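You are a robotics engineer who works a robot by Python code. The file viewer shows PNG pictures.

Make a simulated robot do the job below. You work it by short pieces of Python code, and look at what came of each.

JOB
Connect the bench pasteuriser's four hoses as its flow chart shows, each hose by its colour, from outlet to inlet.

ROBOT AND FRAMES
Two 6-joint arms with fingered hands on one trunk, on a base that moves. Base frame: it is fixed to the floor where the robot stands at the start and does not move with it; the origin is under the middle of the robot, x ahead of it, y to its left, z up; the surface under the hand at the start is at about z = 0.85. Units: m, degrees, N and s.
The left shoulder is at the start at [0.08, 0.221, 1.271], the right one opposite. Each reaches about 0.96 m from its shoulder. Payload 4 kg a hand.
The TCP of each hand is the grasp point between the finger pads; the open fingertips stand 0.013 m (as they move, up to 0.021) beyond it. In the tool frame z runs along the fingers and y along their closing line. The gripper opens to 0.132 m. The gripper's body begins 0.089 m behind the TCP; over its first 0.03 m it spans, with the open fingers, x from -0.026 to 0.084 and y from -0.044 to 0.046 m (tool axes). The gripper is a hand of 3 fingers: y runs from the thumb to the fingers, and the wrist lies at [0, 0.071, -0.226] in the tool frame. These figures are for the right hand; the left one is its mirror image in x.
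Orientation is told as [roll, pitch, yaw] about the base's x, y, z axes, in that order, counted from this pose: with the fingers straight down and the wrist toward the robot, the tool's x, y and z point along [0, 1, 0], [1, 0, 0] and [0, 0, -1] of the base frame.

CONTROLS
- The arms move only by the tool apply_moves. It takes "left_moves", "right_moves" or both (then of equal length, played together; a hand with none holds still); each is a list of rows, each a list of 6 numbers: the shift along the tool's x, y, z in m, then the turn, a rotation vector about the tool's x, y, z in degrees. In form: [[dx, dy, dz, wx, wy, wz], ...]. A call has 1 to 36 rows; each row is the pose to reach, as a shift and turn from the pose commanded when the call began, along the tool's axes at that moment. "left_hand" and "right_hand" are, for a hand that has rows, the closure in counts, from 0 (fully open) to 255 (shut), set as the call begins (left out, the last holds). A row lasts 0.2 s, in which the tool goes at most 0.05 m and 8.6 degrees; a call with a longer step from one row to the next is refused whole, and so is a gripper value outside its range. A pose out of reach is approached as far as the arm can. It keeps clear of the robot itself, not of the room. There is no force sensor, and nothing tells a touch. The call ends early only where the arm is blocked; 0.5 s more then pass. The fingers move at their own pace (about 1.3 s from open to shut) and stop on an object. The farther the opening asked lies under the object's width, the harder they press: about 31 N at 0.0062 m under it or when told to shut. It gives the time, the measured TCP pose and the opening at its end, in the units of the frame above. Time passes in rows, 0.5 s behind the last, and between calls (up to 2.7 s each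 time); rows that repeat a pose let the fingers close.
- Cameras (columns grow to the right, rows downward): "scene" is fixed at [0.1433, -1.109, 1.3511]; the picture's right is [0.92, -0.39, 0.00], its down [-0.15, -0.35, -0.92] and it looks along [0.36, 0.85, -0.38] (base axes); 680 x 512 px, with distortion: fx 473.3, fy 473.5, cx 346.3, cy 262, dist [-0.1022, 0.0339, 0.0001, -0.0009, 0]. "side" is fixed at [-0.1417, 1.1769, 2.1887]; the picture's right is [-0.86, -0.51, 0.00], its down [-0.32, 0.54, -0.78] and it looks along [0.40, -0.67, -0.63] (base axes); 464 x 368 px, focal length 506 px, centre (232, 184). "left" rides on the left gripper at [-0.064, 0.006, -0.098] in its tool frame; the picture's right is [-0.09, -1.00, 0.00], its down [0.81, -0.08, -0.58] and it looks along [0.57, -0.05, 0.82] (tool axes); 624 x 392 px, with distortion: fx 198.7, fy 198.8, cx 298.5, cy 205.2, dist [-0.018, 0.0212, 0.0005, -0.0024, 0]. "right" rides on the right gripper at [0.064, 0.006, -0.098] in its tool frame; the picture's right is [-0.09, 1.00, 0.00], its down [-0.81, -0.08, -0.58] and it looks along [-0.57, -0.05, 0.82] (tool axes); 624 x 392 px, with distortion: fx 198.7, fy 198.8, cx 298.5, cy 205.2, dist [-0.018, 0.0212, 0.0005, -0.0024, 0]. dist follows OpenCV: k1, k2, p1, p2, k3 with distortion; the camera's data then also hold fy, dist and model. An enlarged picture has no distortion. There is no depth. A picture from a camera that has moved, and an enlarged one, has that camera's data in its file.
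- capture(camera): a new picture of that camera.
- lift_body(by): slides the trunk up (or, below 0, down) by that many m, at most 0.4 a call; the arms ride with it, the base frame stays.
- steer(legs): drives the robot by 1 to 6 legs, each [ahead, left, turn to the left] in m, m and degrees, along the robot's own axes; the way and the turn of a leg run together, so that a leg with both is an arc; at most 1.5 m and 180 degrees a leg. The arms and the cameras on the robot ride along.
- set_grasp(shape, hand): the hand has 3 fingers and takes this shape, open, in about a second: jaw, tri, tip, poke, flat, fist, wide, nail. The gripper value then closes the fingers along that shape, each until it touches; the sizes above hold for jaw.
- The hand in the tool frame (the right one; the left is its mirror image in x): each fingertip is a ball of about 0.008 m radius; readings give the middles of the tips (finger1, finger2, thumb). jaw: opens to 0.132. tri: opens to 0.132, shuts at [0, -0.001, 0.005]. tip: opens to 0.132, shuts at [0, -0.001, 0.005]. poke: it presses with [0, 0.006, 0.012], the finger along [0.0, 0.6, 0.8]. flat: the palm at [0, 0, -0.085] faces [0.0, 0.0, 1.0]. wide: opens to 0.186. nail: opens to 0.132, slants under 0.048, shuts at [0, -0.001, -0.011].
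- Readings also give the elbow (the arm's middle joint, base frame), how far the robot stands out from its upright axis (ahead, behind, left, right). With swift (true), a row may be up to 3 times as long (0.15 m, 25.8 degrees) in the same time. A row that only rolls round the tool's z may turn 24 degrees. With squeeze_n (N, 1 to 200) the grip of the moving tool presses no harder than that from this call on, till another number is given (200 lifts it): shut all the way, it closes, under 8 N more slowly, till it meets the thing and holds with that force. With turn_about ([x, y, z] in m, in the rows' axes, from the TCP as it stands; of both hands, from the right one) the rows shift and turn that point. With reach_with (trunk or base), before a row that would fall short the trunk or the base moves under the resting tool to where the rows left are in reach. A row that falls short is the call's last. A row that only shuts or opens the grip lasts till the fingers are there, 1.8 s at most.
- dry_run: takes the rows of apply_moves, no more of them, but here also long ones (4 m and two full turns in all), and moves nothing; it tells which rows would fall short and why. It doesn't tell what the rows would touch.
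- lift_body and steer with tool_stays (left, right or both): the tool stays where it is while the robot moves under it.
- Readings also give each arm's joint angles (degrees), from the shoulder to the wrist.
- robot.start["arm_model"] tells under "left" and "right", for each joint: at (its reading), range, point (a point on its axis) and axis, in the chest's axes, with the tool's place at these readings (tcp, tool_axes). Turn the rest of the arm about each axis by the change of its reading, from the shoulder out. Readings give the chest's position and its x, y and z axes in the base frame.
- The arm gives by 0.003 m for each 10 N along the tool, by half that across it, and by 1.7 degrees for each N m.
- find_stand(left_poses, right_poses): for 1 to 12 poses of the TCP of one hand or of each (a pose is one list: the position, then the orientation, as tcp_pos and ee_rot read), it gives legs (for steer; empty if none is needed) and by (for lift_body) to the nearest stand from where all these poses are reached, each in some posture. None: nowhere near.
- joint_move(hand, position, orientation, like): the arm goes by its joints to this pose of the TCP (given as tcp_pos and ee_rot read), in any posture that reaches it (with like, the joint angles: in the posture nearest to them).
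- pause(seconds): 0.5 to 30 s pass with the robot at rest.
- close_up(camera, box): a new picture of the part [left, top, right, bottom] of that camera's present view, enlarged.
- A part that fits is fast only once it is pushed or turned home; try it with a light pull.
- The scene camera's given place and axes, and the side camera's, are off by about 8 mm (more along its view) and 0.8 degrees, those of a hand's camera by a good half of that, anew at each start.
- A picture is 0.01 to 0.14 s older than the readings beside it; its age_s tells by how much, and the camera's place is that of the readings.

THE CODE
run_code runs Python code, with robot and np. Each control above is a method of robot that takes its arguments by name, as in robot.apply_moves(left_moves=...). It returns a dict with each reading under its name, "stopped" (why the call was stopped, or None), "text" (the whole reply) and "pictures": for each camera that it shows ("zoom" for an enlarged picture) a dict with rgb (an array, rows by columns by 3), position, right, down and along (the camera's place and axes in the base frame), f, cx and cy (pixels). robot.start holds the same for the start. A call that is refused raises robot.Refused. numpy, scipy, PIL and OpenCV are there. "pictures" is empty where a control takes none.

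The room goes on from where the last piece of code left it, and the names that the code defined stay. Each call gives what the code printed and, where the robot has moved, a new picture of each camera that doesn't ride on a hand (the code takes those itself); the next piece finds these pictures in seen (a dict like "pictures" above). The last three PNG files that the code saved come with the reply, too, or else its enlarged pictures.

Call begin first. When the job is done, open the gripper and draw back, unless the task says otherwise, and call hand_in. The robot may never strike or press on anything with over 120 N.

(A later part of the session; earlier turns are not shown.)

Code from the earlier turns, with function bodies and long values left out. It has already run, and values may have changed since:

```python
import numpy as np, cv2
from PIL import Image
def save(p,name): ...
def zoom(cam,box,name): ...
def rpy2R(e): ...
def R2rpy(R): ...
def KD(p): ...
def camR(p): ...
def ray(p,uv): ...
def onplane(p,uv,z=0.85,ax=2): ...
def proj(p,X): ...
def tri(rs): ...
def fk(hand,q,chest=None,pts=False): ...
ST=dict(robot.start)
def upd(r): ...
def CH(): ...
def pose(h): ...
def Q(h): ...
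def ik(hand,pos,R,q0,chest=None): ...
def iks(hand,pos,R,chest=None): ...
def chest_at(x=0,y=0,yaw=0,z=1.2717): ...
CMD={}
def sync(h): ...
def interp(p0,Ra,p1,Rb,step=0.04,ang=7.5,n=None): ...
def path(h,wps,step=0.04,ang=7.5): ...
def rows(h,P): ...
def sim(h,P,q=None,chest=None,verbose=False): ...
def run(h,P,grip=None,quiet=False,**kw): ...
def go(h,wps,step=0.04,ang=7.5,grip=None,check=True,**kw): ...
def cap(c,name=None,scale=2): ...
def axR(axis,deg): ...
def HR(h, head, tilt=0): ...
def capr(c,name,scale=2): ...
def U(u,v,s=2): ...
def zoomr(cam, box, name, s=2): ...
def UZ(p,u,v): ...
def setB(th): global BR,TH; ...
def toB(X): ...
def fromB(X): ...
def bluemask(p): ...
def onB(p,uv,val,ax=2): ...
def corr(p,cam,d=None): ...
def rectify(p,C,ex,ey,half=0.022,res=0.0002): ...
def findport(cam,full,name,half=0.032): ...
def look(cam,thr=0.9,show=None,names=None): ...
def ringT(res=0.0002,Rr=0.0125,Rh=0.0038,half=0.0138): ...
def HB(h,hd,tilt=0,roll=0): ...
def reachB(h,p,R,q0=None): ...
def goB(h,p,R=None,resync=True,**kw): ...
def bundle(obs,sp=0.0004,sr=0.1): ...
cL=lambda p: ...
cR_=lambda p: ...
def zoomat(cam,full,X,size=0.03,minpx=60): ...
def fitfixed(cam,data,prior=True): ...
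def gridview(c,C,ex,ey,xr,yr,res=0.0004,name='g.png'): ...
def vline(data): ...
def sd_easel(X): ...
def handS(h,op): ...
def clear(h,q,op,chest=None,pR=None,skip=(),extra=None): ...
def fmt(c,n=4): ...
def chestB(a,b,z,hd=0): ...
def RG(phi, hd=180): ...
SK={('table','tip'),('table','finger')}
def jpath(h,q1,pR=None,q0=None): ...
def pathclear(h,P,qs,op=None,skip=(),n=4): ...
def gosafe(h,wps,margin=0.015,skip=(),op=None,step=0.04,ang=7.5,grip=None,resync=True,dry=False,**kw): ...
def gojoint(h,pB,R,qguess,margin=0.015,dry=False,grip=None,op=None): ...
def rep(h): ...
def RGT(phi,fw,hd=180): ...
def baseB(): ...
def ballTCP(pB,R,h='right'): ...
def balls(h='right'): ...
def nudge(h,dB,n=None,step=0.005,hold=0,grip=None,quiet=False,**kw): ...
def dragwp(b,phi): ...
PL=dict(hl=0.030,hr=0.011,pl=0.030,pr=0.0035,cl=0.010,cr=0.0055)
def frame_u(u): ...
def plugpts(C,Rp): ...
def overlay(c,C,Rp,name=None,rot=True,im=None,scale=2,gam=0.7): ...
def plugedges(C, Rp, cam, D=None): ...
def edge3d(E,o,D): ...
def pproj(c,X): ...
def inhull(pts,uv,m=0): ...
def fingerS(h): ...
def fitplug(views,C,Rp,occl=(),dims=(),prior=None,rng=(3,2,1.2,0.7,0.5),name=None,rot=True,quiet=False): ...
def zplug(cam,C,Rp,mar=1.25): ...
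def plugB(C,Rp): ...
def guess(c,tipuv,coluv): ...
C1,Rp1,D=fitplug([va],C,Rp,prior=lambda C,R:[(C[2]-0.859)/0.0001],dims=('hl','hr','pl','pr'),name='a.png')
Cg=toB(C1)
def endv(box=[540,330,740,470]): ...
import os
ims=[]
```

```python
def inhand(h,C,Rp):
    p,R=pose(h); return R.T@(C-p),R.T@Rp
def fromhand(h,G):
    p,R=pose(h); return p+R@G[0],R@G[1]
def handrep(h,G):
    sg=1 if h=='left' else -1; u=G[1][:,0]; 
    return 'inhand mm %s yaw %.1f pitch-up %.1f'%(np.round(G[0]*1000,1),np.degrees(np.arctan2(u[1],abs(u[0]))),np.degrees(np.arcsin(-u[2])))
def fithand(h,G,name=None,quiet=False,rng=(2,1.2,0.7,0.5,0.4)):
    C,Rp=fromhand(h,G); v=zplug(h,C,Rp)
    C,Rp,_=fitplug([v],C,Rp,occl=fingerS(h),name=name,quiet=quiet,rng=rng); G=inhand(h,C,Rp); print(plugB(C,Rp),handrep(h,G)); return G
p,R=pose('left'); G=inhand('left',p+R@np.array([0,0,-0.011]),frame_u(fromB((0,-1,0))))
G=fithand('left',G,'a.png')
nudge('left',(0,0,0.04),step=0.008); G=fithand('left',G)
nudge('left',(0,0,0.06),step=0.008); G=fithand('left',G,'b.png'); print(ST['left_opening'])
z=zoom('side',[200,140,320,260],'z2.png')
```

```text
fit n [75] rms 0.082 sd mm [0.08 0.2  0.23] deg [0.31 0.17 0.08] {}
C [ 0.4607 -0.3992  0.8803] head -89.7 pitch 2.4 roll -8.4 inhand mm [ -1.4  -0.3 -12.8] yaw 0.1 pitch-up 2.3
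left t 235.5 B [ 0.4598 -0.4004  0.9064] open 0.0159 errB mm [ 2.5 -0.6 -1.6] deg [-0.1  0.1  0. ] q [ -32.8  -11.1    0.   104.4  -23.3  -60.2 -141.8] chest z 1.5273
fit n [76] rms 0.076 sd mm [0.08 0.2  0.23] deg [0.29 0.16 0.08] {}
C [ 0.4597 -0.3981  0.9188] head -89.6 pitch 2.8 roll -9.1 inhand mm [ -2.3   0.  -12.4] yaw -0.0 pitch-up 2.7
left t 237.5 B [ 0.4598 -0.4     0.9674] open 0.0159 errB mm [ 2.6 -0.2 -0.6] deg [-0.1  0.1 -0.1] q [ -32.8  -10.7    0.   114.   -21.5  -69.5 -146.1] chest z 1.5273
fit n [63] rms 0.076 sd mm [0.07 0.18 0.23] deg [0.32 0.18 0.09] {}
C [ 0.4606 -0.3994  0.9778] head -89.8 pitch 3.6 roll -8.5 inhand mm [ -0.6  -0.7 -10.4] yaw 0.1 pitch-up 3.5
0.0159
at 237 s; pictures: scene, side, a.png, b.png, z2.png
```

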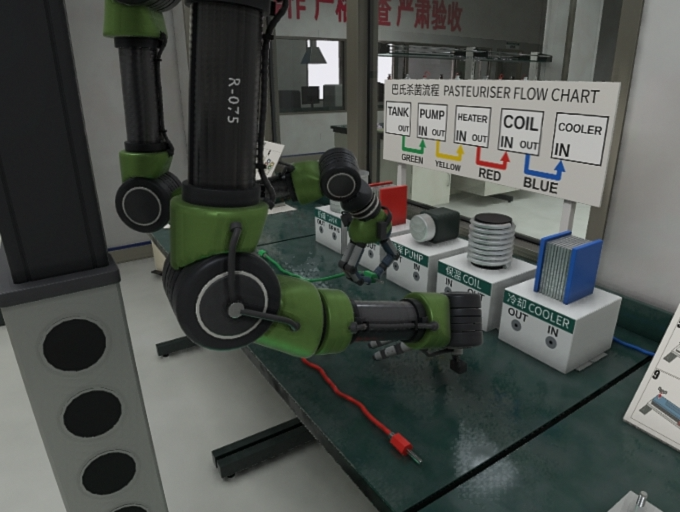

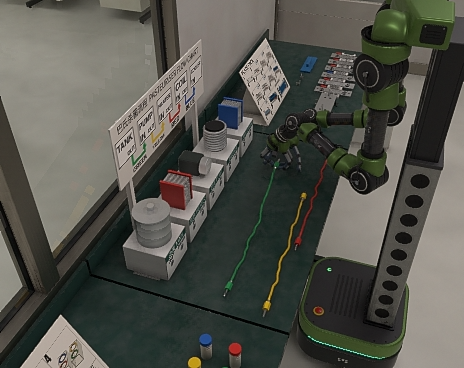

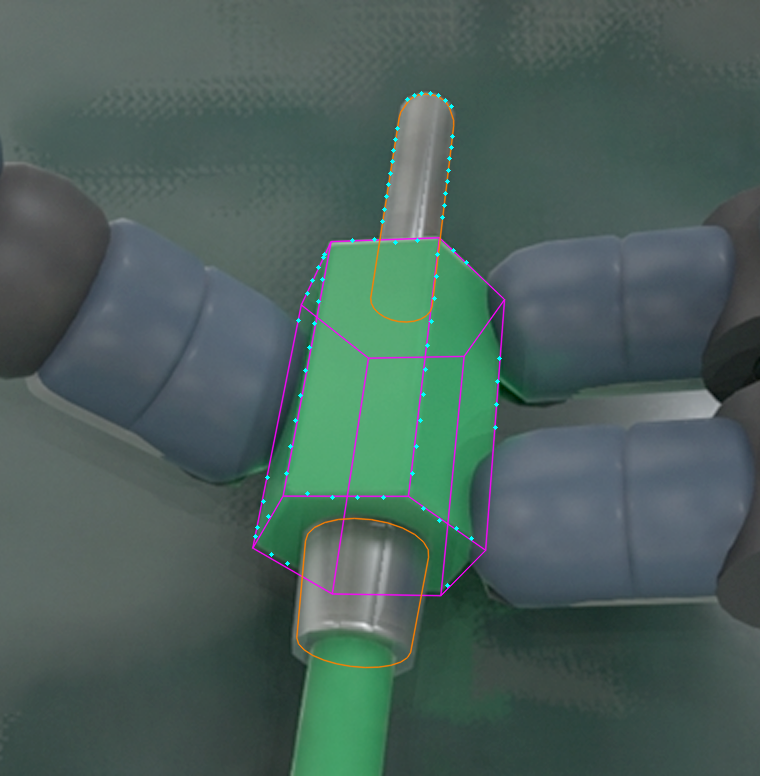

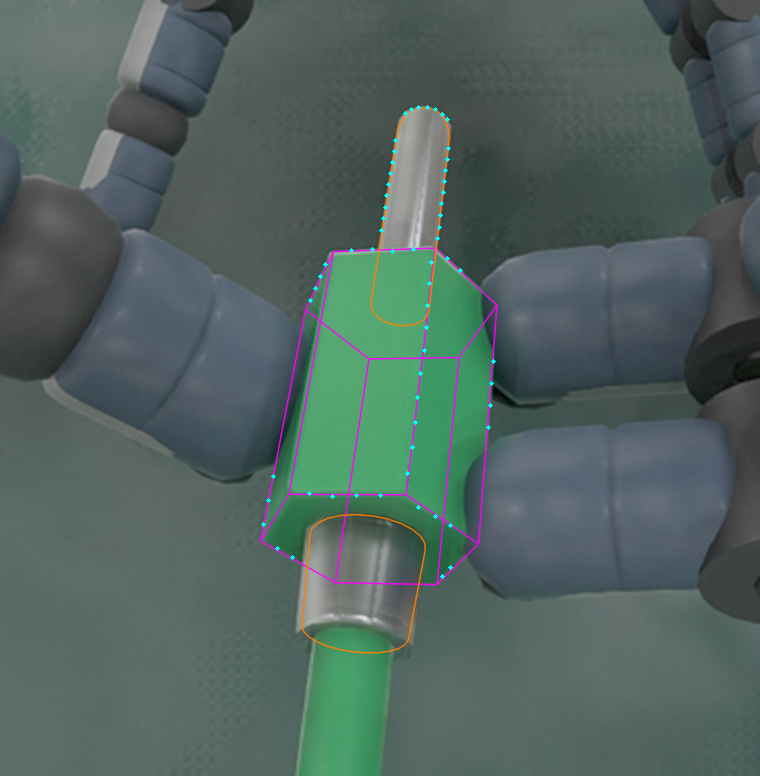

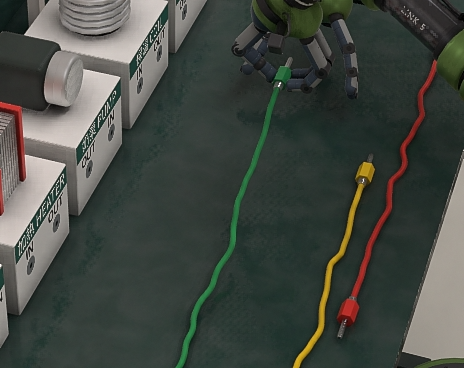

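```python
nudge('left',(0,0,-0.116),step=0.01); print(balls('left'))
nudge('left',(0,0,0),grip=185); nudge('left',(0,0,0.06),step=0.012)
r=gosafe('left',[((0.47,-0.10,1.08),HB('left',-40,20)),((0.42,0.10,1.14),HB('left',-10,35))])
ch=chestB(0.22,-0.475,1.486)
def RD(phi): return axR(BR[:,0],-phi)@HB('right',0,0)   # heading 0, wrist leaning to +b by phi
print(toB(RD(25)[:,2]))
q=np.array([10,35,0,50,-40,-90,-90.])
for a,b,phi in [(0.88,-0.925,30),(0.88,-0.925,25),(0.88,-0.925,20),(0.87,-0.87,10),(0.86,-0.82,0),(0.855,-0.775,-5),(0.855,-0.775,-10)]:
    q,e=ik('right',fromB((a,b,0.88)),RD(phi),q,ch); print(a,b,phi,np.round(q),round(e,4),fmt(clear('right',q,0.012,ch,skip=SK),5))
for hd in (45,60,70,75,80):
    q,e=ik('right',fromB((0.85,-0.768,0.848)),HB('right',hd,0),q,ch); print(hd,np.round(q),round(e,4),fmt(clear('right',q,0.05,ch,skip=SK),5))
```

```text
left t 240.3 B [ 0.4593 -0.3992  0.8505] open 0.0158 errB mm [ 2.   0.6 -1.5] deg [-0.1  0.2 -0.1] q [ -32.8  -10.     0.    93.9  -25.9  -51.7 -137.2] chest z 1.5273
[[ 0.4448 -0.3876  0.8621]
 [ 0.4447 -0.4111  0.8627]
 [ 0.4748 -0.3996  0.8636]]
left t 241.4 B [ 0.4592 -0.399   0.8506] open 0.0365 errB mm [ 2.   0.8 -1.4] deg [-0.1  0.2  0. ] q [ -32.8  -10.     0.    93.9  -25.9  -51.7 -137.2] chest z 1.5273
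left t 242.9 B [ 0.4582 -0.3988  0.9106] open 0.037 errB mm [ 1.   1.  -1.4] deg [-0.1  0.2  0. ] q [ -32.8  -11.2    0.   105.2  -23.2  -60.8 -142.1] chest z 1.5273
plan left 15 rows ik 0.0 jump 7 end [  61.   -1.    0.  128.   13.  -77. -146.] table/tip:65 table/finger:72 pump/finger:147 coil/finger:148
left t 247.2 B [0.4223 0.099  1.1399] open 0.037 errB mm [ 2.3 -1.  -0.1] deg [-0.2  0.1  0.2] q [  60.9   -1.4    0.   128.3   12.5  -77.1 -145.5] chest z 1.526
[-0.     -0.4226 -0.9063]
0.88 -0.925 30 [  6.  46.   0.  12. -75. -74. -61.] 0.0082 easel/cam:-18 coolerT/fore:20 easel/finger:31 easel/tip:32 lip/finger:33
0.88 -0.925 25 [  7.  47.   0.  12. -71. -72. -64.] 0.003 easel/cam:-14 lip/finger:30 wall/wrist:31 lip/tip:31 coolerT/fore:34
0.88 -0.925 20 [  8.  52.   0.   4. -68. -68. -63.] 0.0 easel/cam:-10 wall/wrist:27 lip/finger:29 lip/tip:30 easel/finger:36
0.87 -0.87 10 [  6.  55.   0.   2. -57. -68. -68.] 0.0154 easel/cam:0 wall/wrist:15 lip/finger:26 wall/flange:30 lip/tip:31
0.86 -0.82 0 [  5.  56.   0.   2. -45. -68. -74.] 0.0281 wall/wrist:7 wall/flange:23 lip/finger:26 easel/cam:30 lip/tip:34
0.855 -0.775 -5 [  3.  56.   0.   2. -39. -69. -75.] 0.0339 wall/wrist:4 wall/flange:20 lip/finger:27 cooler/finger:32 cooler/cam:32
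0.855 -0.775 -10 [  5.  56.   0.   2. -33. -67. -80.] 0.0345 wall/wrist:2 wall/flange:19 lip/finger:27 cooler/finger:33 lip/tip:35
45 [   1.   52.    0.    2.  -45.  -43. -106.] 0.0539 lip/palm:-8 lip/finger:-4 coolerT/fore:-3 cooler/finger:11 wall/palm:15
60 [   3.   52.    0.    2.  -36.  -34. -127.] 0.0615 lip/palm:-20 lip/finger:-14 wall/palm:4 wall/finger:8 coolerT/fore:8
70 [   5.   52.    0.    2.  -23.  -29. -147.] 0.0648 lip/palm:-25 lip/finger:-20 wall/palm:-1 wall/finger:1 wall/flange:13
75 [   6.   52.    0.    2.  -15.  -28. -160.] 0.0657 lip/palm:-26 lip/finger:-22 wall/palm:-2 wall/finger:-1 wall/flange:13
80 [   7.   52.    0.    2.   -6.  -27. -172.] 0.0663 lip/palm:-27 lip/finger:-23 wall/palm:-3 wall/finger:-2 wall/flange:12
at 247 s; pictures: scene, side
```

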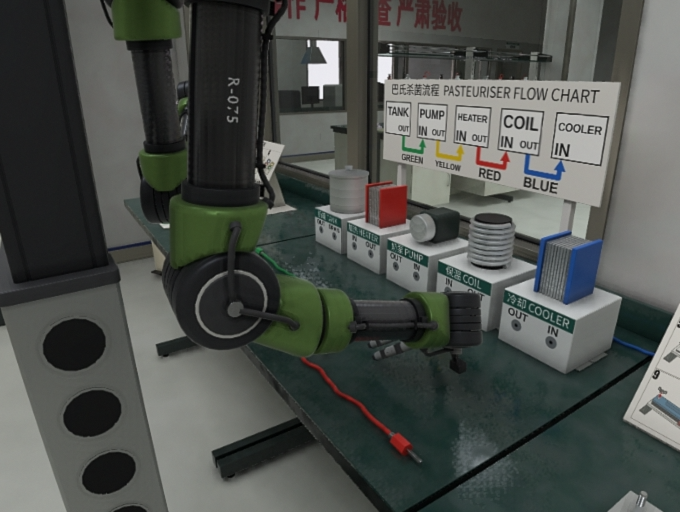

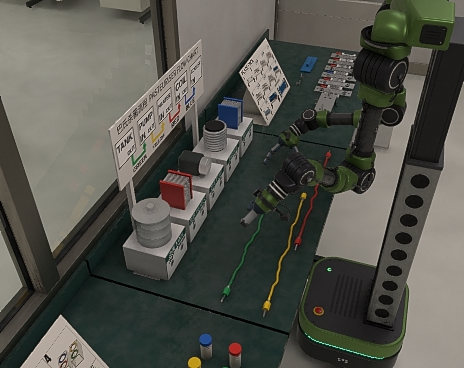

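```python
def sd_prism(X,V,bmax):
    P=X[:,[0,2]]; V=np.array(V); d=np.full(len(X),1e9); ins=np.ones(len(X),bool)
    for i in range(len(V)):
        A,B=V[i],V[(i+1)%len(V)]; t=np.clip((P-A)@(B-A)/((B-A)@(B-A)),0,1); d=np.minimum(d,np.linalg.norm(P-A-t[:,None]*(B-A),axis=1))
        ins&=((B-A)[0]*(P-A)[:,1]-(B-A)[1]*(P-A)[:,0])<0
    d=np.where(ins,-d,d); e=X[:,1]-bmax
    return np.hypot(np.maximum(d,0),np.maximum(e,0))+np.minimum(np.maximum(d,e),0)
def sd_easel(X):
    return np.minimum(sd_prism(X,[(0.615,0.85),(0.770,1.12),(0.782,1.117),(0.632,0.85)],-0.856),sd_prism(X,[(0.615,0.85),(0.770,1.12),(0.782,1.117),(0.815,0.85)],-0.937))
_ik=ik
def ik(hand,pos,R,q0,chest=None):
    q0=np.array(q0,float).copy()
    if q0[3]<20: q0[1]-=(20-q0[3])/2; q0[3]=20
    q,e=_ik(hand,pos,R,q0,chest)
    if q[3]<12.2:
        q0[1]-=15;q0[3]+=30; q2,e2=_ik(hand,pos,R,q0,chest)
        if e2<=e+1e-4: return q2,e2
    return q,e
for bz in (1.486,1.45):
  ch=chestB(0.22,-0.475,bz); print(bz)
  q=np.array([10,30,0,50,-40,-90,-90.])
  for a,b,phi in [(0.88,-0.925,30),(0.88,-0.925,25),(0.88,-0.925,20),(0.87,-0.87,10),(0.86,-0.82,0),(0.855,-0.775,-5),(0.855,-0.775,-10)]:
    q,e=ik('right',fromB((a,b,0.88)),RD(phi),q,ch); print(a,b,phi,np.round(q),round(e,4),fmt(clear('right',q,0.012,ch,skip=SK),5))
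  for hd in (45,60,70,75,80):
    q,e=ik('right',fromB((0.85,-0.768,0.864)),HB('right',hd,0),q,ch); print(hd,np.round(q),round(e,4),fmt(clear('right',q,0.05,ch,skip=SK),5))
```

```text
1.486
0.88 -0.925 30 [  6.  46.   0.  12. -75. -74. -61.] 0.0082 coolerT/fore:20 lip/finger:33 lip/tip:34 wall/wrist:38 cooler/wrist:40
0.88 -0.925 25 [  7.  47.   0.  12. -71. -72. -64.] 0.003 lip/finger:30 wall/wrist:31 lip/tip:31 coolerT/fore:34 wall/flange:44
0.88 -0.925 20 [  8.  45.   0.  20. -65. -71. -71.] 0.0 wall/wrist:27 lip/finger:29 lip/tip:30 easel/cam:39 wall/flange:40
0.87 -0.87 10 [  7.  35.   0.  42. -51. -77. -84.] 0.0 coolerT/fore:31 wall/wrist:37 lip/finger:39 lip/tip:40 wall/flange:50
0.86 -0.82 0 [  5.  31.   0.  52. -40. -81. -90.] 0.0 coolerT/fore:26 cooler/finger:40 coolerT/wrist:45 wall/wrist:47 lip/finger:49
0.855 -0.775 -5 [  3.  29.   0.  56. -35. -84. -90.] 0.0 cooler/finger:8 coolerT/fore:12 cooler/palm:23 cooler/tip:27 coolerT/wrist:29
0.855 -0.775 -10 [  5.  29.   0.  56. -30. -84. -92.] 0.0 cooler/finger:9 coolerT/fore:26 cooler/tip:27 cooler/palm:31 coolerT/wrist:42
45 [   3.   19.    0.   68.  -30.  -59. -128.] 0.0 coolerT/wrist:-17 cooler/finger:-14 coolerT/fore:-9 cooler/palm:-0 cooler/tip:3
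60 [   4.   17.    0.   70.  -21.  -53. -147.] 0.0 cooler/finger:-8 coolerT/wrist:-4 coolerT/fore:1 cooler/palm:2 cooler/tip:3
70 [   6.   17.    0.   72.  -12.  -50. -161.] 0.0 cooler/finger:-0 cooler/palm:5 coolerT/wrist:6 cooler/tip:8 coolerT/fore:10
75 [   6.   16.    0.   72.   -7.  -49. -168.] 0.0 cooler/finger:4 cooler/palm:6 cooler/tip:10 coolerT/wrist:12 coolerT/fore:15
80 [   6.   16.    0.   72.   -6.  -48. -172.] 0.0081 cooler/palm:3 cooler/finger:3 cooler/tip:9 coolerT/wrist:10 coolerT/fore:13
1.45
0.88 -0.925 30 [  5.  40.   0.  31. -73. -79. -74.] 0.0 coolerT/fore:11 wall/wrist:27 lip/finger:29 lip/tip:30 lip/palm:40
0.88 -0.925 25 [  7.  38.   0.  37. -67. -78. -79.] 0.0 coolerT/fore:21 wall/wrist:27 lip/finger:29 lip/tip:30 wall/flange:40
0.88 -0.925 20 [  8.  37.   0.  41. -62. -77. -84.] 0.0 wall/wrist:27 lip/finger:29 lip/tip:30 coolerT/fore:33 easel/cam:39
0.87 -0.87 10 [  7.  33.   0.  53. -50. -82. -91.] 0.0 coolerT/fore:20 wall/wrist:37 lip/finger:39 lip/tip:40 wall/flange:50
0.86 -0.82 0 [  5.  30.   0.  60. -40. -86. -94.] 0.0 coolerT/fore:14 cooler/finger:40 coolerT/wrist:45 wall/wrist:47 lip/finger:49
0.855 -0.775 -5 [  3.  28.   0.  63. -35. -90. -93.] 0.0 coolerT/fore:1 cooler/finger:8 cooler/palm:23 cooler/tip:27 coolerT/wrist:29
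0.855 -0.775 -10 [  5.  28.   0.  64. -30. -89. -95.] 0.0 cooler/finger:9 coolerT/fore:13 cooler/tip:27 cooler/palm:31 coolerT/wrist:42
45 [   3.   18.    0.   75.  -29.  -65. -132.] 0.0 coolerT/wrist:-17 cooler/finger:-14 coolerT/fore:-14 cooler/palm:-0 cooler/tip:3
60 [   4.   17.    0.   77.  -19.  -59. -150.] 0.0 cooler/finger:-8 coolerT/wrist:-4 coolerT/fore:-2 cooler/palm:2 cooler/tip:3
70 [   6.   16.    0.   78.  -11.  -56. -163.] 0.0 cooler/finger:-0 cooler/palm:5 coolerT/wrist:6 coolerT/fore:8 cooler/tip:8
75 [   6.   16.    0.   79.   -7.  -55. -169.] 0.0 cooler/finger:4 cooler/palm:6 cooler/tip:10 coolerT/wrist:12 coolerT/fore:12
80 [   6.   16.    0.   79.   -6.  -55. -172.] 0.0099 cooler/palm:2 cooler/finger:2 cooler/tip:8 coolerT/wrist:8 coolerT/fore:10
at 247 s; pictures: none, as the robot has not moved
```

```python
r=gosafe('right',[((0.47,-0.62,1.0),HB('right',95,35))],grip=228)
r=gojoint('right',(0.45,-0.78,1.10),HB('right',10,30),[15,-10,0,135,-25,-90,-110])
if r and not r['stopped']:
    ch=chestB(0.22,-0.475,1.486)
    for h in('left','right'): print(h,fmt(clear(h,Q(h),ST[h+'_opening'],ch)))
    b,hd=baseB(); d=axR([0,0,1],-hd)@np.r_[np.array([0.222,-0.475])-b,0]; print(d)
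```

```text
plan right 4 rows ik 0.0 jump 8 end [ 16. -14.   0. 115.  42. -72. 170.] table/tip:50 table/finger:54 table/cam:73 cooler/finger:113
right t 248.6 B [ 0.4688 -0.6189  1.0003] open 0.0463 errB mm [-1.2  1.1  0.3] deg [ 0.  -0.1 -0.4] q [ 16.5 -14.4   0.  116.   42.3 -71.6 169.8] chest z 1.526
jplan right 43 rows ik 0.0 [  16.  -24.    0.  142.  -26.  -76. -108.] table/tip:113 table/finger:119 platepack/tip:128 platepack/finger:129 range [ 0.45   -0.8152  0.9812] [ 0.5586 -0.6325  1.1392]
right t 259.1 B [ 0.4569 -0.7797  1.1009] open 0.0135 errB mm [6.9 0.3 0.9] deg [ 1.9 -1.5 -1.2] q [  16.9  -23.6    0.   141.6  -24.   -76.  -105.8] chest z 1.526
left tankT/tip:63 tankT/finger:64 heaterT/tip:118 heaterT/finger:119
right easel/finger:89 easel/tip:90 coolerT/finger:100 cooler/tip:105
[ 0.1742 -0.0209  0.    ]
at 259 s; pictures: scene, side
```

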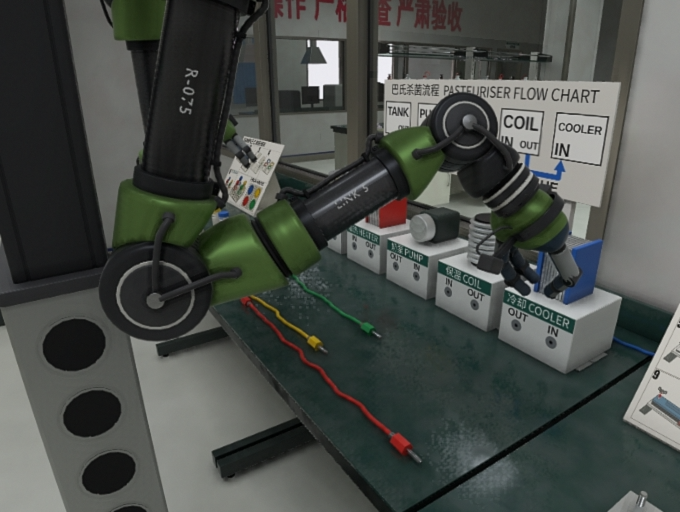

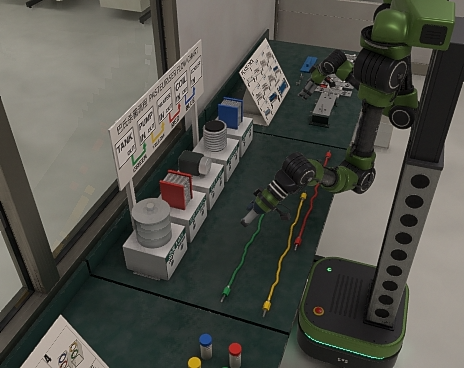

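```python
r=upd(robot.steer(legs=[[0.174,-0.019,0]])); print(r['stopped'],baseB())
r=upd(robot.lift_body(by=-0.045)); sync('left'); sync('right'); rep('right')
def RDT(phi,fw): return axR(BR[:,1],-fw)@RD(phi)
r=gosafe('right',[((0.76,-0.80,1.04),RDT(-10,20)),((0.865,-0.81,0.96),RDT(-3,5)),((0.878,-0.86,0.93),RD(8)),((0.880,-0.92,0.912),RD(20))],step=0.02,ang=4,margin=0.008)
if r:
    R13=capr('right','r.png'); print(balls())
```

```text
stopped in leg 1: the robot was blocked (the scanner: something stands in the base's way); the commanded pose is now the measured one (array([ 0.1614, -0.4662]), 0.6999999999999993)
right t 266.2 B [ 0.5708 -0.7911  1.0557] open 0.0135 errB mm [0. 0. 0.] deg [0. 0. 0.] q [  17.2  -23.6    0.   141.6  -23.9  -75.8 -106. ] chest z 1.4824
plan right 25 rows ik 0.0196 jump 19 end [  9.  53.   0.  12. -65. -67. -70.] easel/palm:-9 easel/finger:-7 easel/flange:23 lip/finger:28
NOT RUN
at 266 s; pictures: scene, side
```

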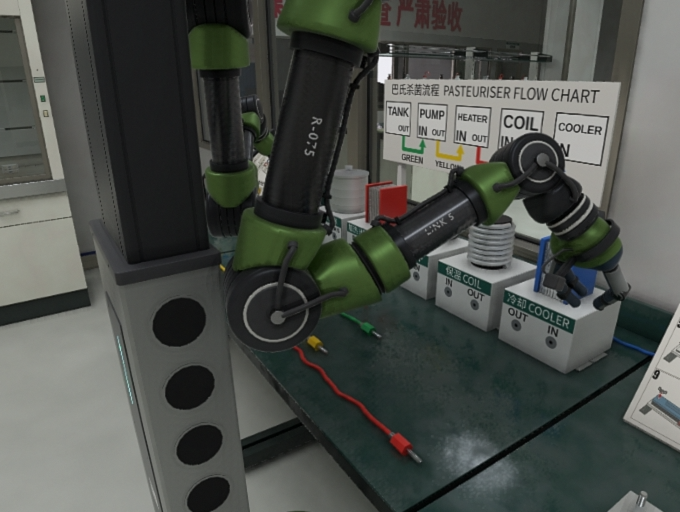

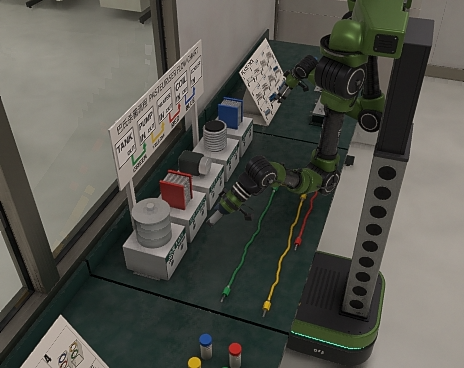

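```python
r=upd(robot.steer(legs=[[0,0.012,0],[0.056,0,0]])); print(r['stopped'],baseB()); sync('left'); sync('right'); rep('right')
z=zoom('side',[270,230,464,368],'z1.png')
```

```text
None (array([ 0.2171, -0.4572]), 0.5)
right t 268.4 B [ 0.6243 -0.7781  1.0564] open 0.0135 errB mm [0. 0. 0.] deg [0. 0. 0.] q [  17.2  -23.7    0.   141.5  -23.9  -75.7 -105.9] chest z 1.4815
at 268 s; pictures: scene, side, z1.png
```

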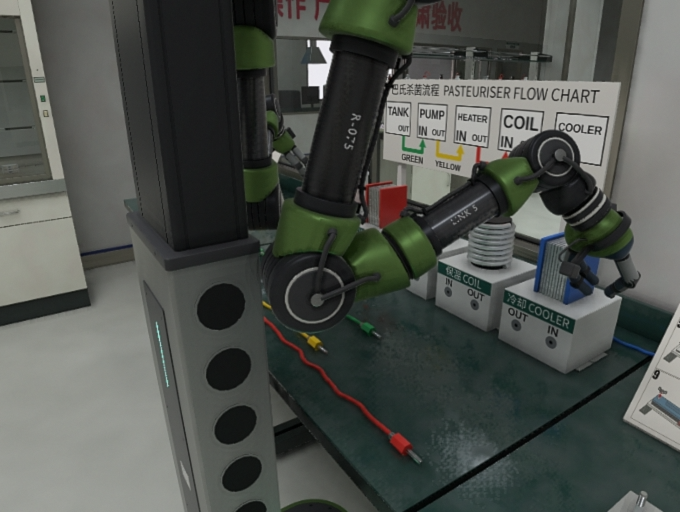

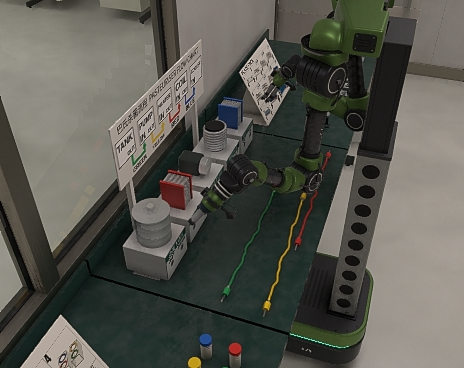

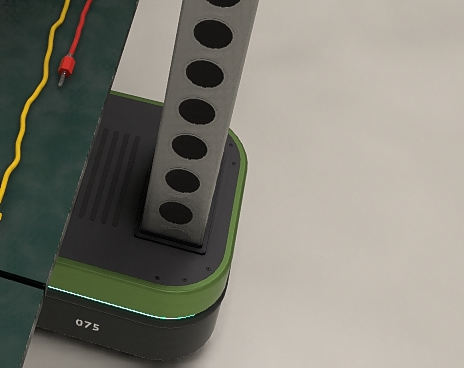

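```python
wp=[((0.70,-0.78,1.10),RDT(-10,25)),((0.80,-0.785,1.06),RDT(-10,15)),((0.872,-0.80,1.0),RDT(-5,5)),((0.880,-0.86,0.94),RD(8)),((0.880,-0.92,0.915),RD(19))]
r=gosafe('right',wp,step=0.02,ang=4,margin=0.010)
if r:
    R13=capr('right','r.png'); print(balls())
```

```text
plan right 25 rows ik 0.0 jump 7 end [ 11.  39.   0.  38. -61. -75. -84.] easel/finger:9 easel/palm:19 wall/wrist:27 lip/finger:28
NOT RUN
at 268 s; pictures: none, as the robot has not moved
```

```python
wp=[((0.70,-0.77,1.11),RDT(-10,25)),((0.80,-0.77,1.09),RDT(-10,15)),((0.872,-0.79,1.02),RDT(-5,5)),((0.880,-0.86,0.94),RD(8)),((0.880,-0.92,0.915),RD(19))]
r=gosafe('right',wp,step=0.02,ang=4,margin=0.012)
if r:
    R13=capr('right','r.png'); print(balls())
```

```text
plan right 27 rows ik 0.0 jump 7 end [ 11.  39.   0.  38. -61. -75. -84.] easel/finger:23 wall/wrist:27 lip/finger:28 lip/tip:30
right t 275.0 B [ 0.8792 -0.9216  0.9119] open 0.0135 errB mm [-0.8 -1.6 -3.1] deg [ 0.3  0.1 -0.2] q [ 11.2  37.5   0.   41.6 -60.2 -75.6 -85.8] chest z 1.482
[[ 0.867  -0.9097  0.9026]
 [ 0.8913 -0.9087  0.9026]
 [ 0.8803 -0.9381  0.9132]]
at 275 s; pictures: scene, side, r.png
```

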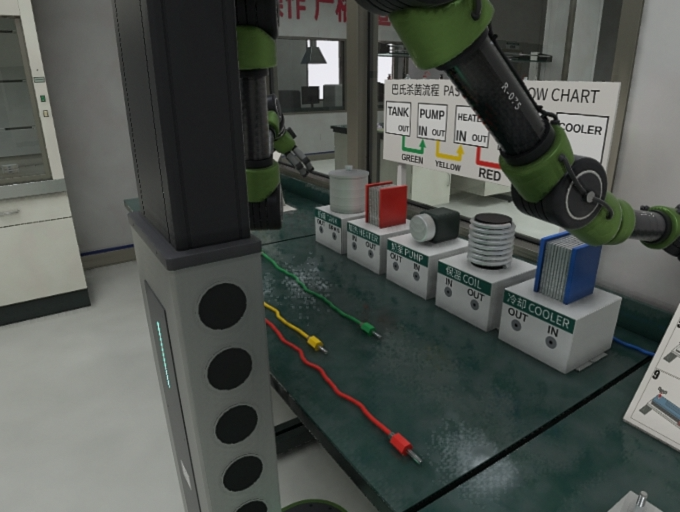

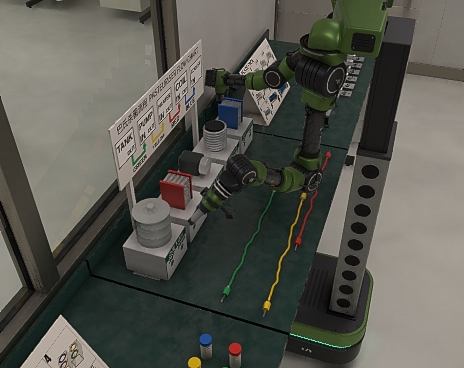

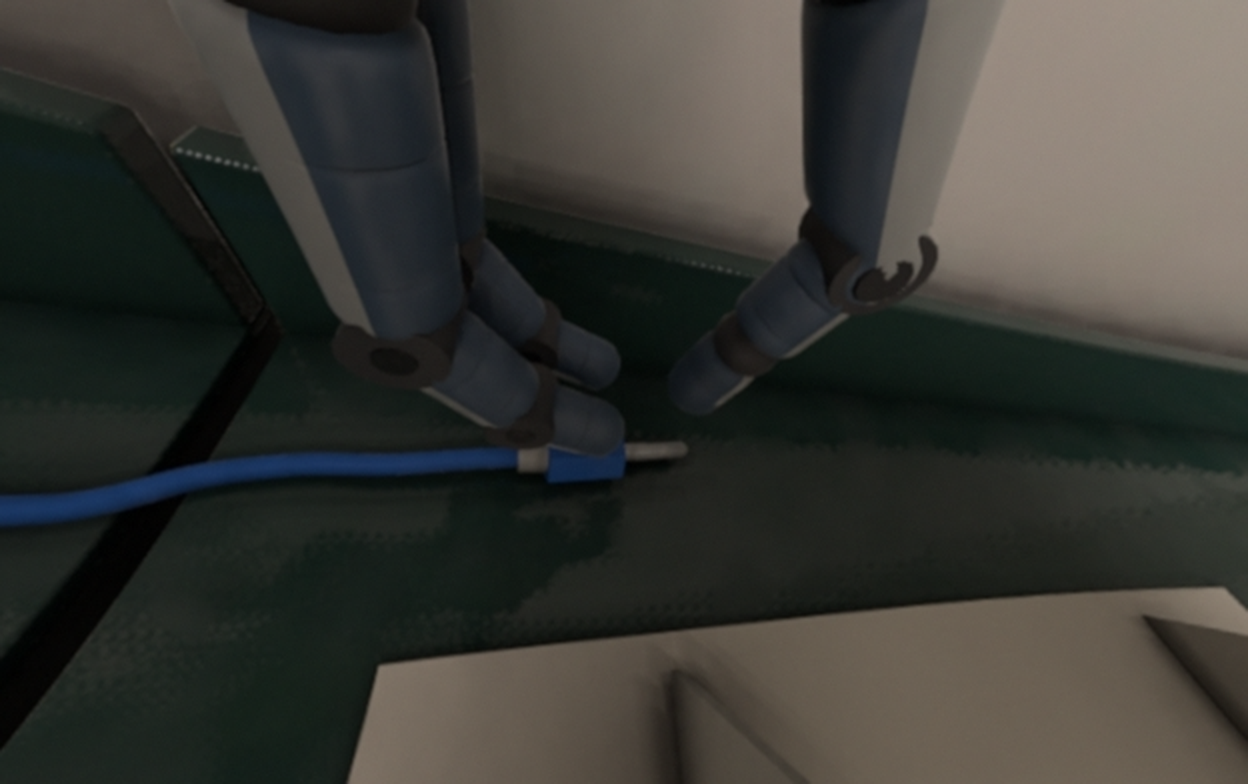

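```python
flat=lambda C,R:[(C[2]-0.859)/0.0002,R[2,0]/0.02]
C,Rp=guess(cR_(R13),U(688,450),U(519,460)); print(plugB(C,Rp))
v=zplug('right',C,Rp); C,Rp,_=fitplug([v],C,Rp,occl=fingerS('right'),prior=flat,name='a.png'); print(plugB(C,Rp))
tgt=toB(C-Rp[:,0]*0.002); sync('right'); m=balls()[:2].mean(0)
nudge('right',np.array([tgt[0],tgt[1],0.882])-m); print(balls())
m=balls()[:2].mean(0); nudge('right',np.r_[tgt[:2]-m[:2],0.876-m[2]]); print(balls())
for dz in(-0.003,-0.002): nudge('right',(0,0,dz)); print(balls()[:,2])
Z=zoomr('right',[400,300,820,560],'z1.png')
```

```text
C [ 0.8813 -0.9152  0.859 ] head -84.0 pitch 0.0 roll 0.0
fit n [48] rms 0.12 sd mm [0.08 0.05 0.18] deg [1.   0.33 0.15] {}
C [ 0.8825 -0.9137  0.8589] head -86.1 pitch 0.7 roll -0.7
right t 276.3 B [ 0.8831 -0.9228  0.8937] open 0.0135 errB mm [0.6 1.3 2.4] deg [0. 0. 0.] q [ 11.4  41.5   0.   30.8 -62.  -72.2 -79.7] chest z 1.482
[[ 0.8708 -0.9109  0.8844]
 [ 0.8951 -0.9099  0.8844]
 [ 0.8841 -0.9393  0.895 ]]
right t 277.3 B [ 0.8841 -0.9247  0.8848] open 0.0135 errB mm [2.2 0.7 1.9] deg [0. 0. 0.] q [ 11.5  43.9   0.   24.7 -63.1 -70.4 -76.2] chest z 1.4821
[[ 0.8713 -0.9129  0.8756]
 [ 0.8961 -0.9118  0.8755]
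 [ 0.8851 -0.9412  0.8861]]
right t 278.2 B [ 0.8854 -0.9227  0.8841] open 0.013 errB mm [3.6 2.7 4.2] deg [-0.  -0.1  0. ] q [ 11.4  45.6   0.   20.8 -63.7 -69.4 -74.2] chest z 1.4813
[0.8762 0.8748 0.8854]
right t 279.1 B [ 0.885  -0.9242  0.883 ] open 0.013 errB mm [3.1 1.2 5.1] deg [-0.  -0.   0.1] q [ 11.5  47.6   0.   16.7 -64.5 -68.5 -72.2] chest z 1.482
[0.8751 0.8737 0.8843]
at 279 s; pictures: scene, side, a.png, z1.png
```

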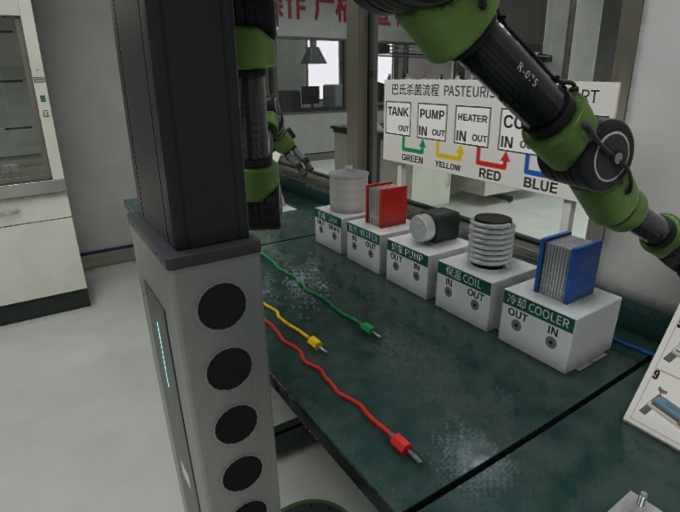

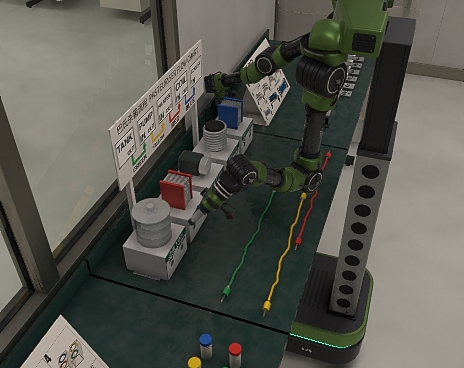

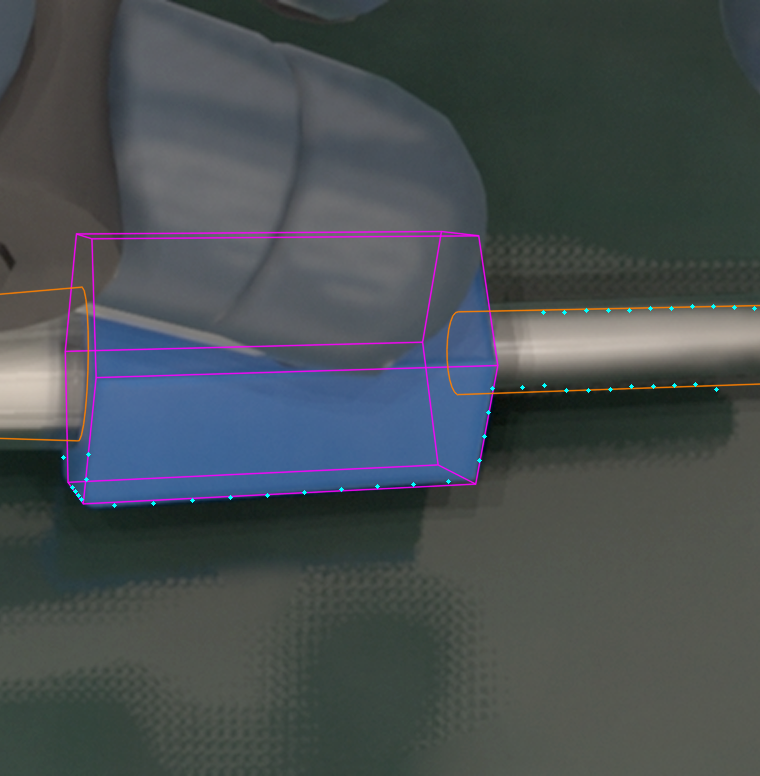

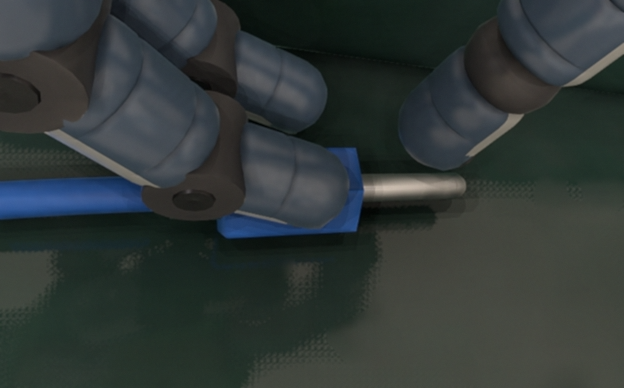

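```python
f=np.array(ST['right_fingertips']); mB=(f[0]+f[1])/2
p,R=CMD['right']; b0=toB(p+R@mB); m=balls()[:2].mean(0); print(b0,m)
def dragwp(a,b,phi,dz=0):
    Rn=axR(BR[:,0],-(phi-19))@R
    return (np.array([a-0.002,b,b0[2]+dz])-toB(Rn@mB),Rn)
r=gosafe('right',[dragwp(0.876,-0.865,11)],step=0.004,ang=1.5,margin=0.004,skip=SK,resync=False); print(balls())
R14=capr('right','r.png')
```

```text
[ 0.8818 -0.9138  0.8693] [ 0.8849 -0.9126  0.8744]
plan right 13 rows ik 0.0009 jump 5 end [ 10.  39.   0.  36. -53. -73. -83.] wall/wrist:26 lip/finger:27 lip/tip:28 coolerT/fore:32
right t 282.3 B [ 0.8756 -0.875   0.8795] open 0.0134 errB mm [1.5 2.7 3.3] deg [-0.5 -0.2 -0.1] q [  9.5  36.9   0.   39.7 -52.9 -74.9 -84.5] chest z 1.4815
[[ 0.8633 -0.8613  0.8702]
 [ 0.8876 -0.8611  0.872 ]
 [ 0.8757 -0.8927  0.8786]]
at 282 s; pictures: scene, side, r.png
```

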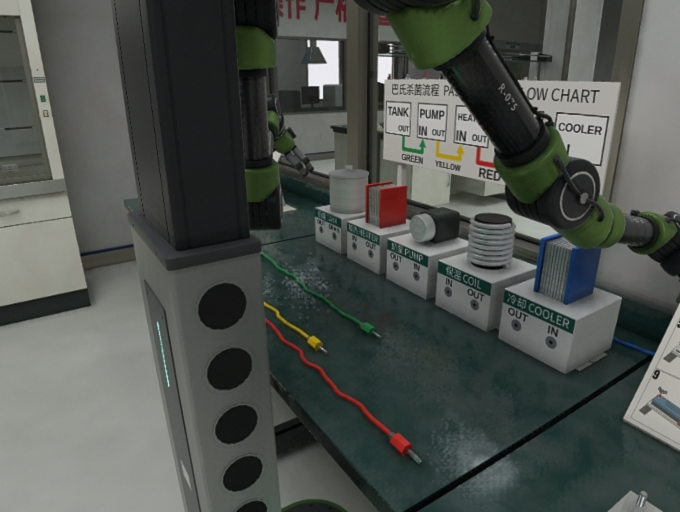

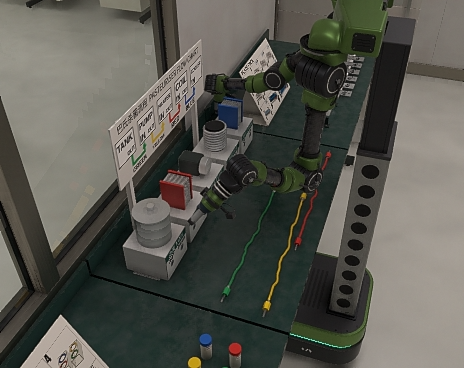

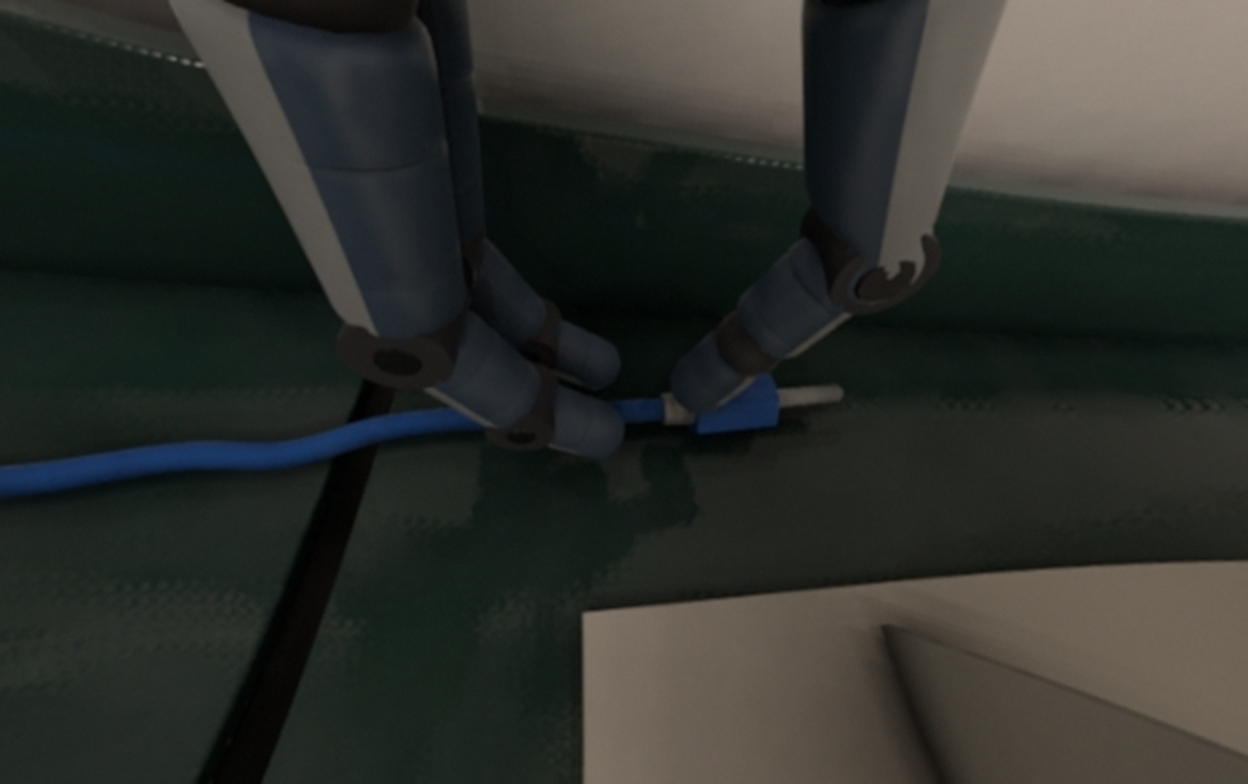

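```python
nudge('right',(0,0,0.016)); 
C,Rp=guess(cR_(R14),U(843,393),U(664,409)); print(plugB(C,Rp))
tgt=toB(C-Rp[:,0]*0.001)
r=gosafe('right',[(ballTCP((tgt[0],tgt[1],0.886),RD(13)),RD(13))],step=0.01,ang=3,margin=0.008)
m=balls()[:2].mean(0); print(m)
nudge('right',np.r_[tgt[:2]-m[:2],0.877-m[2]]); print(balls())
for dz in(-0.002,-0.002,-0.002,-0.002): nudge('right',(0,0,dz),quiet=True); print(balls()[:2].mean(0),toB(pose('right')[0]-CMD['right'][0])*1000)
Z=zoomr('right',[400,300,820,560],'z1.png')
```

```text
right t 283.4 B [ 0.8751 -0.8758  0.8937] open 0.0133 errB mm [1.1 1.9 1.5] deg [-0.3 -0.1 -0.1] q [  9.6  35.4   0.   44.8 -52.  -77.2 -87.6] chest z 1.4814
C [ 0.8812 -0.913   0.859 ] head -84.0 pitch 0.0 roll 0.0
plan right 6 rows ik 0.0 jump 3 end [ 13.  41.   0.  34. -55. -71. -85.] wall/wrist:26 lip/finger:27 table/tip:28 easel/cam:28
right t 285.0 B [ 0.8827 -0.9264  0.8943] open 0.0133 errB mm [ 1.5 -0.8 -0.6] deg [0.3 0.  0. ] q [ 13.6  39.8   0.   36.5 -54.8 -71.4 -86.6] chest z 1.4822
[ 0.8826 -0.9128  0.8855]
right t 285.7 B [ 0.88   -0.9257  0.8866] open 0.0133 errB mm [ 0.4 -0.9  0.2] deg [0.3 0.  0. ] q [ 13.6  40.2   0.   34.5 -55.3 -70.5 -85.1] chest z 1.4822
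[[ 0.8677 -0.9123  0.8769]
 [ 0.892  -0.9119  0.8787]
 [ 0.8799 -0.9416  0.8861]]
[ 0.879  -0.9111  0.8758] [-0.5787  0.047   0.3196]
[ 0.8794 -0.9114  0.8732] [-0.121  -0.2368 -0.3804]
[ 0.8802 -0.9123  0.8742] [ 0.3309 -1.1289  1.8196]
[ 0.8795 -0.9123  0.8735] [-0.2833 -0.0051  3.0196]
at 288 s; pictures: scene, side, z1.png
```

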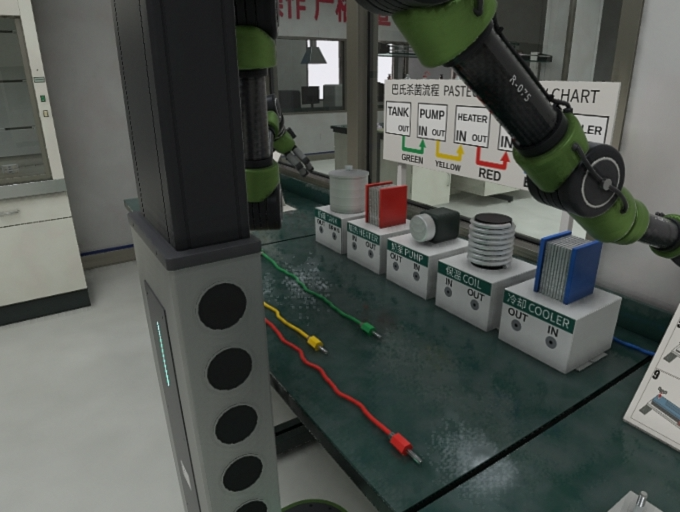

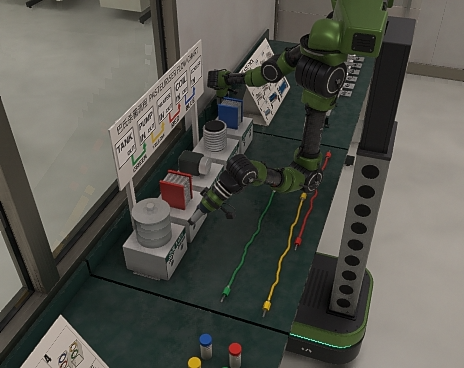

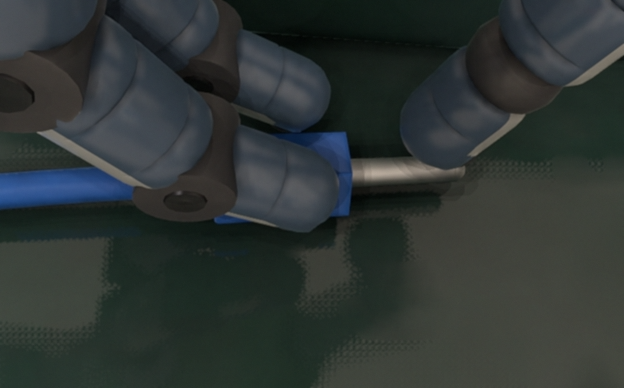

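```python
nudge('right',(0,0,-0.001),quiet=True)
f=np.array(ST['right_fingertips']); mB=(f[0]+f[1])/2
p,R=CMD['right']; b0=toB(p+R@mB); print(b0)
def dragwp(a,b,phi,dz=0):
    Rn=axR(BR[:,0],-(phi-13))@R
    return (np.array([a,b,b0[2]+dz])-toB(Rn@mB),Rn)
r=gosafe('right',[dragwp(0.878,-0.887,11)],step=0.003,ang=1.5,margin=0.004,skip=SK,resync=False); print(balls())
Z=zoomr('right',[400,300,820,560],'z1.png')
```

```text
[ 0.8798 -0.9121  0.8697]
plan right 9 rows ik 0.0 jump 5 end [ 12.  41.   0.  32. -54. -71. -83.] wall/wrist:28 lip/finger:29 easel/cam:30 lip/tip:30
right t 291.2 B [ 0.8801 -0.9025  0.8809] open 0.0139 errB mm [ 2.2 -2.6  4. ] deg [ 0.1 -0.1  0.2] q [ 12.1  39.1   0.   36.1 -53.2 -71.5 -85.3] chest z 1.4812
[[ 0.8682 -0.8881  0.8729]
 [ 0.8921 -0.888   0.8729]
 [ 0.8801 -0.9184  0.8799]]
at 291 s; pictures: scene, side, z1.png
```

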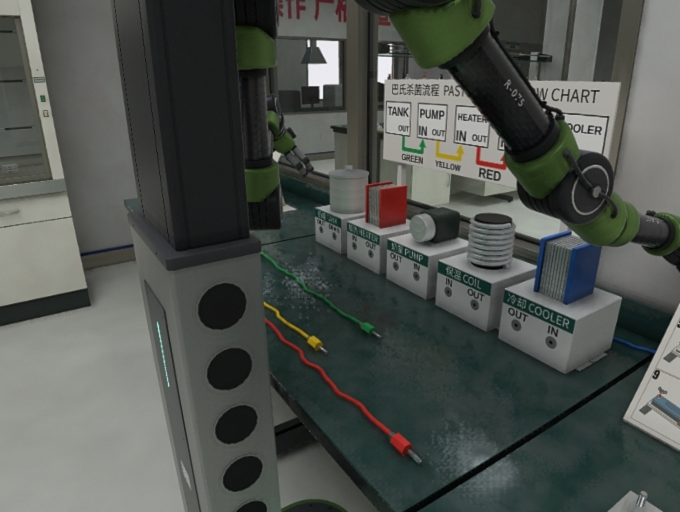

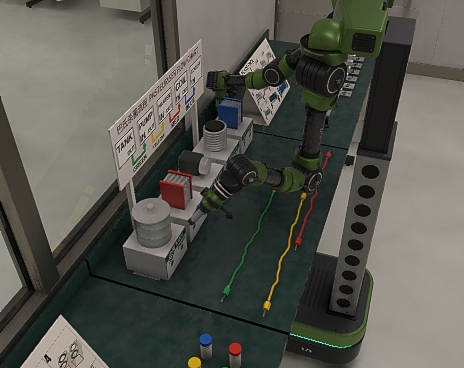

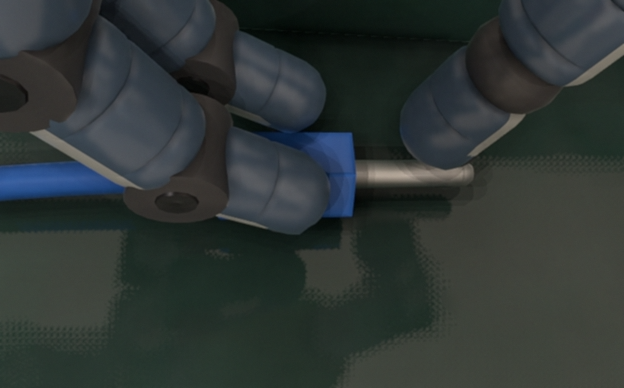

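```python
r=gosafe('right',[dragwp(0.864,-0.825,3)],step=0.004,ang=1.5,margin=0.004,skip=SK,resync=False); print(balls())
R15=capr('right','r.png')
```

```text
plan right 16 rows ik 0.0 jump 3 end [  9.  34.   0.  47. -44. -78. -89.] coolerT/fore:25 wall/wrist:30 lip/finger:31 lip/tip:33
right t 295.0 B [ 0.8641 -0.8397  0.879 ] open 0.0132 errB mm [ 0.2 -0.9  3.9] deg [ 0.  -0.4  0.2] q [  9.2  32.2   0.   50.2 -43.5 -78.2 -90.8] chest z 1.4812
[[ 0.8528 -0.8257  0.8727]
 [ 0.8758 -0.8239  0.8721]
 [ 0.8641 -0.8553  0.8758]]
at 295 s; pictures: scene, side, r.png
```

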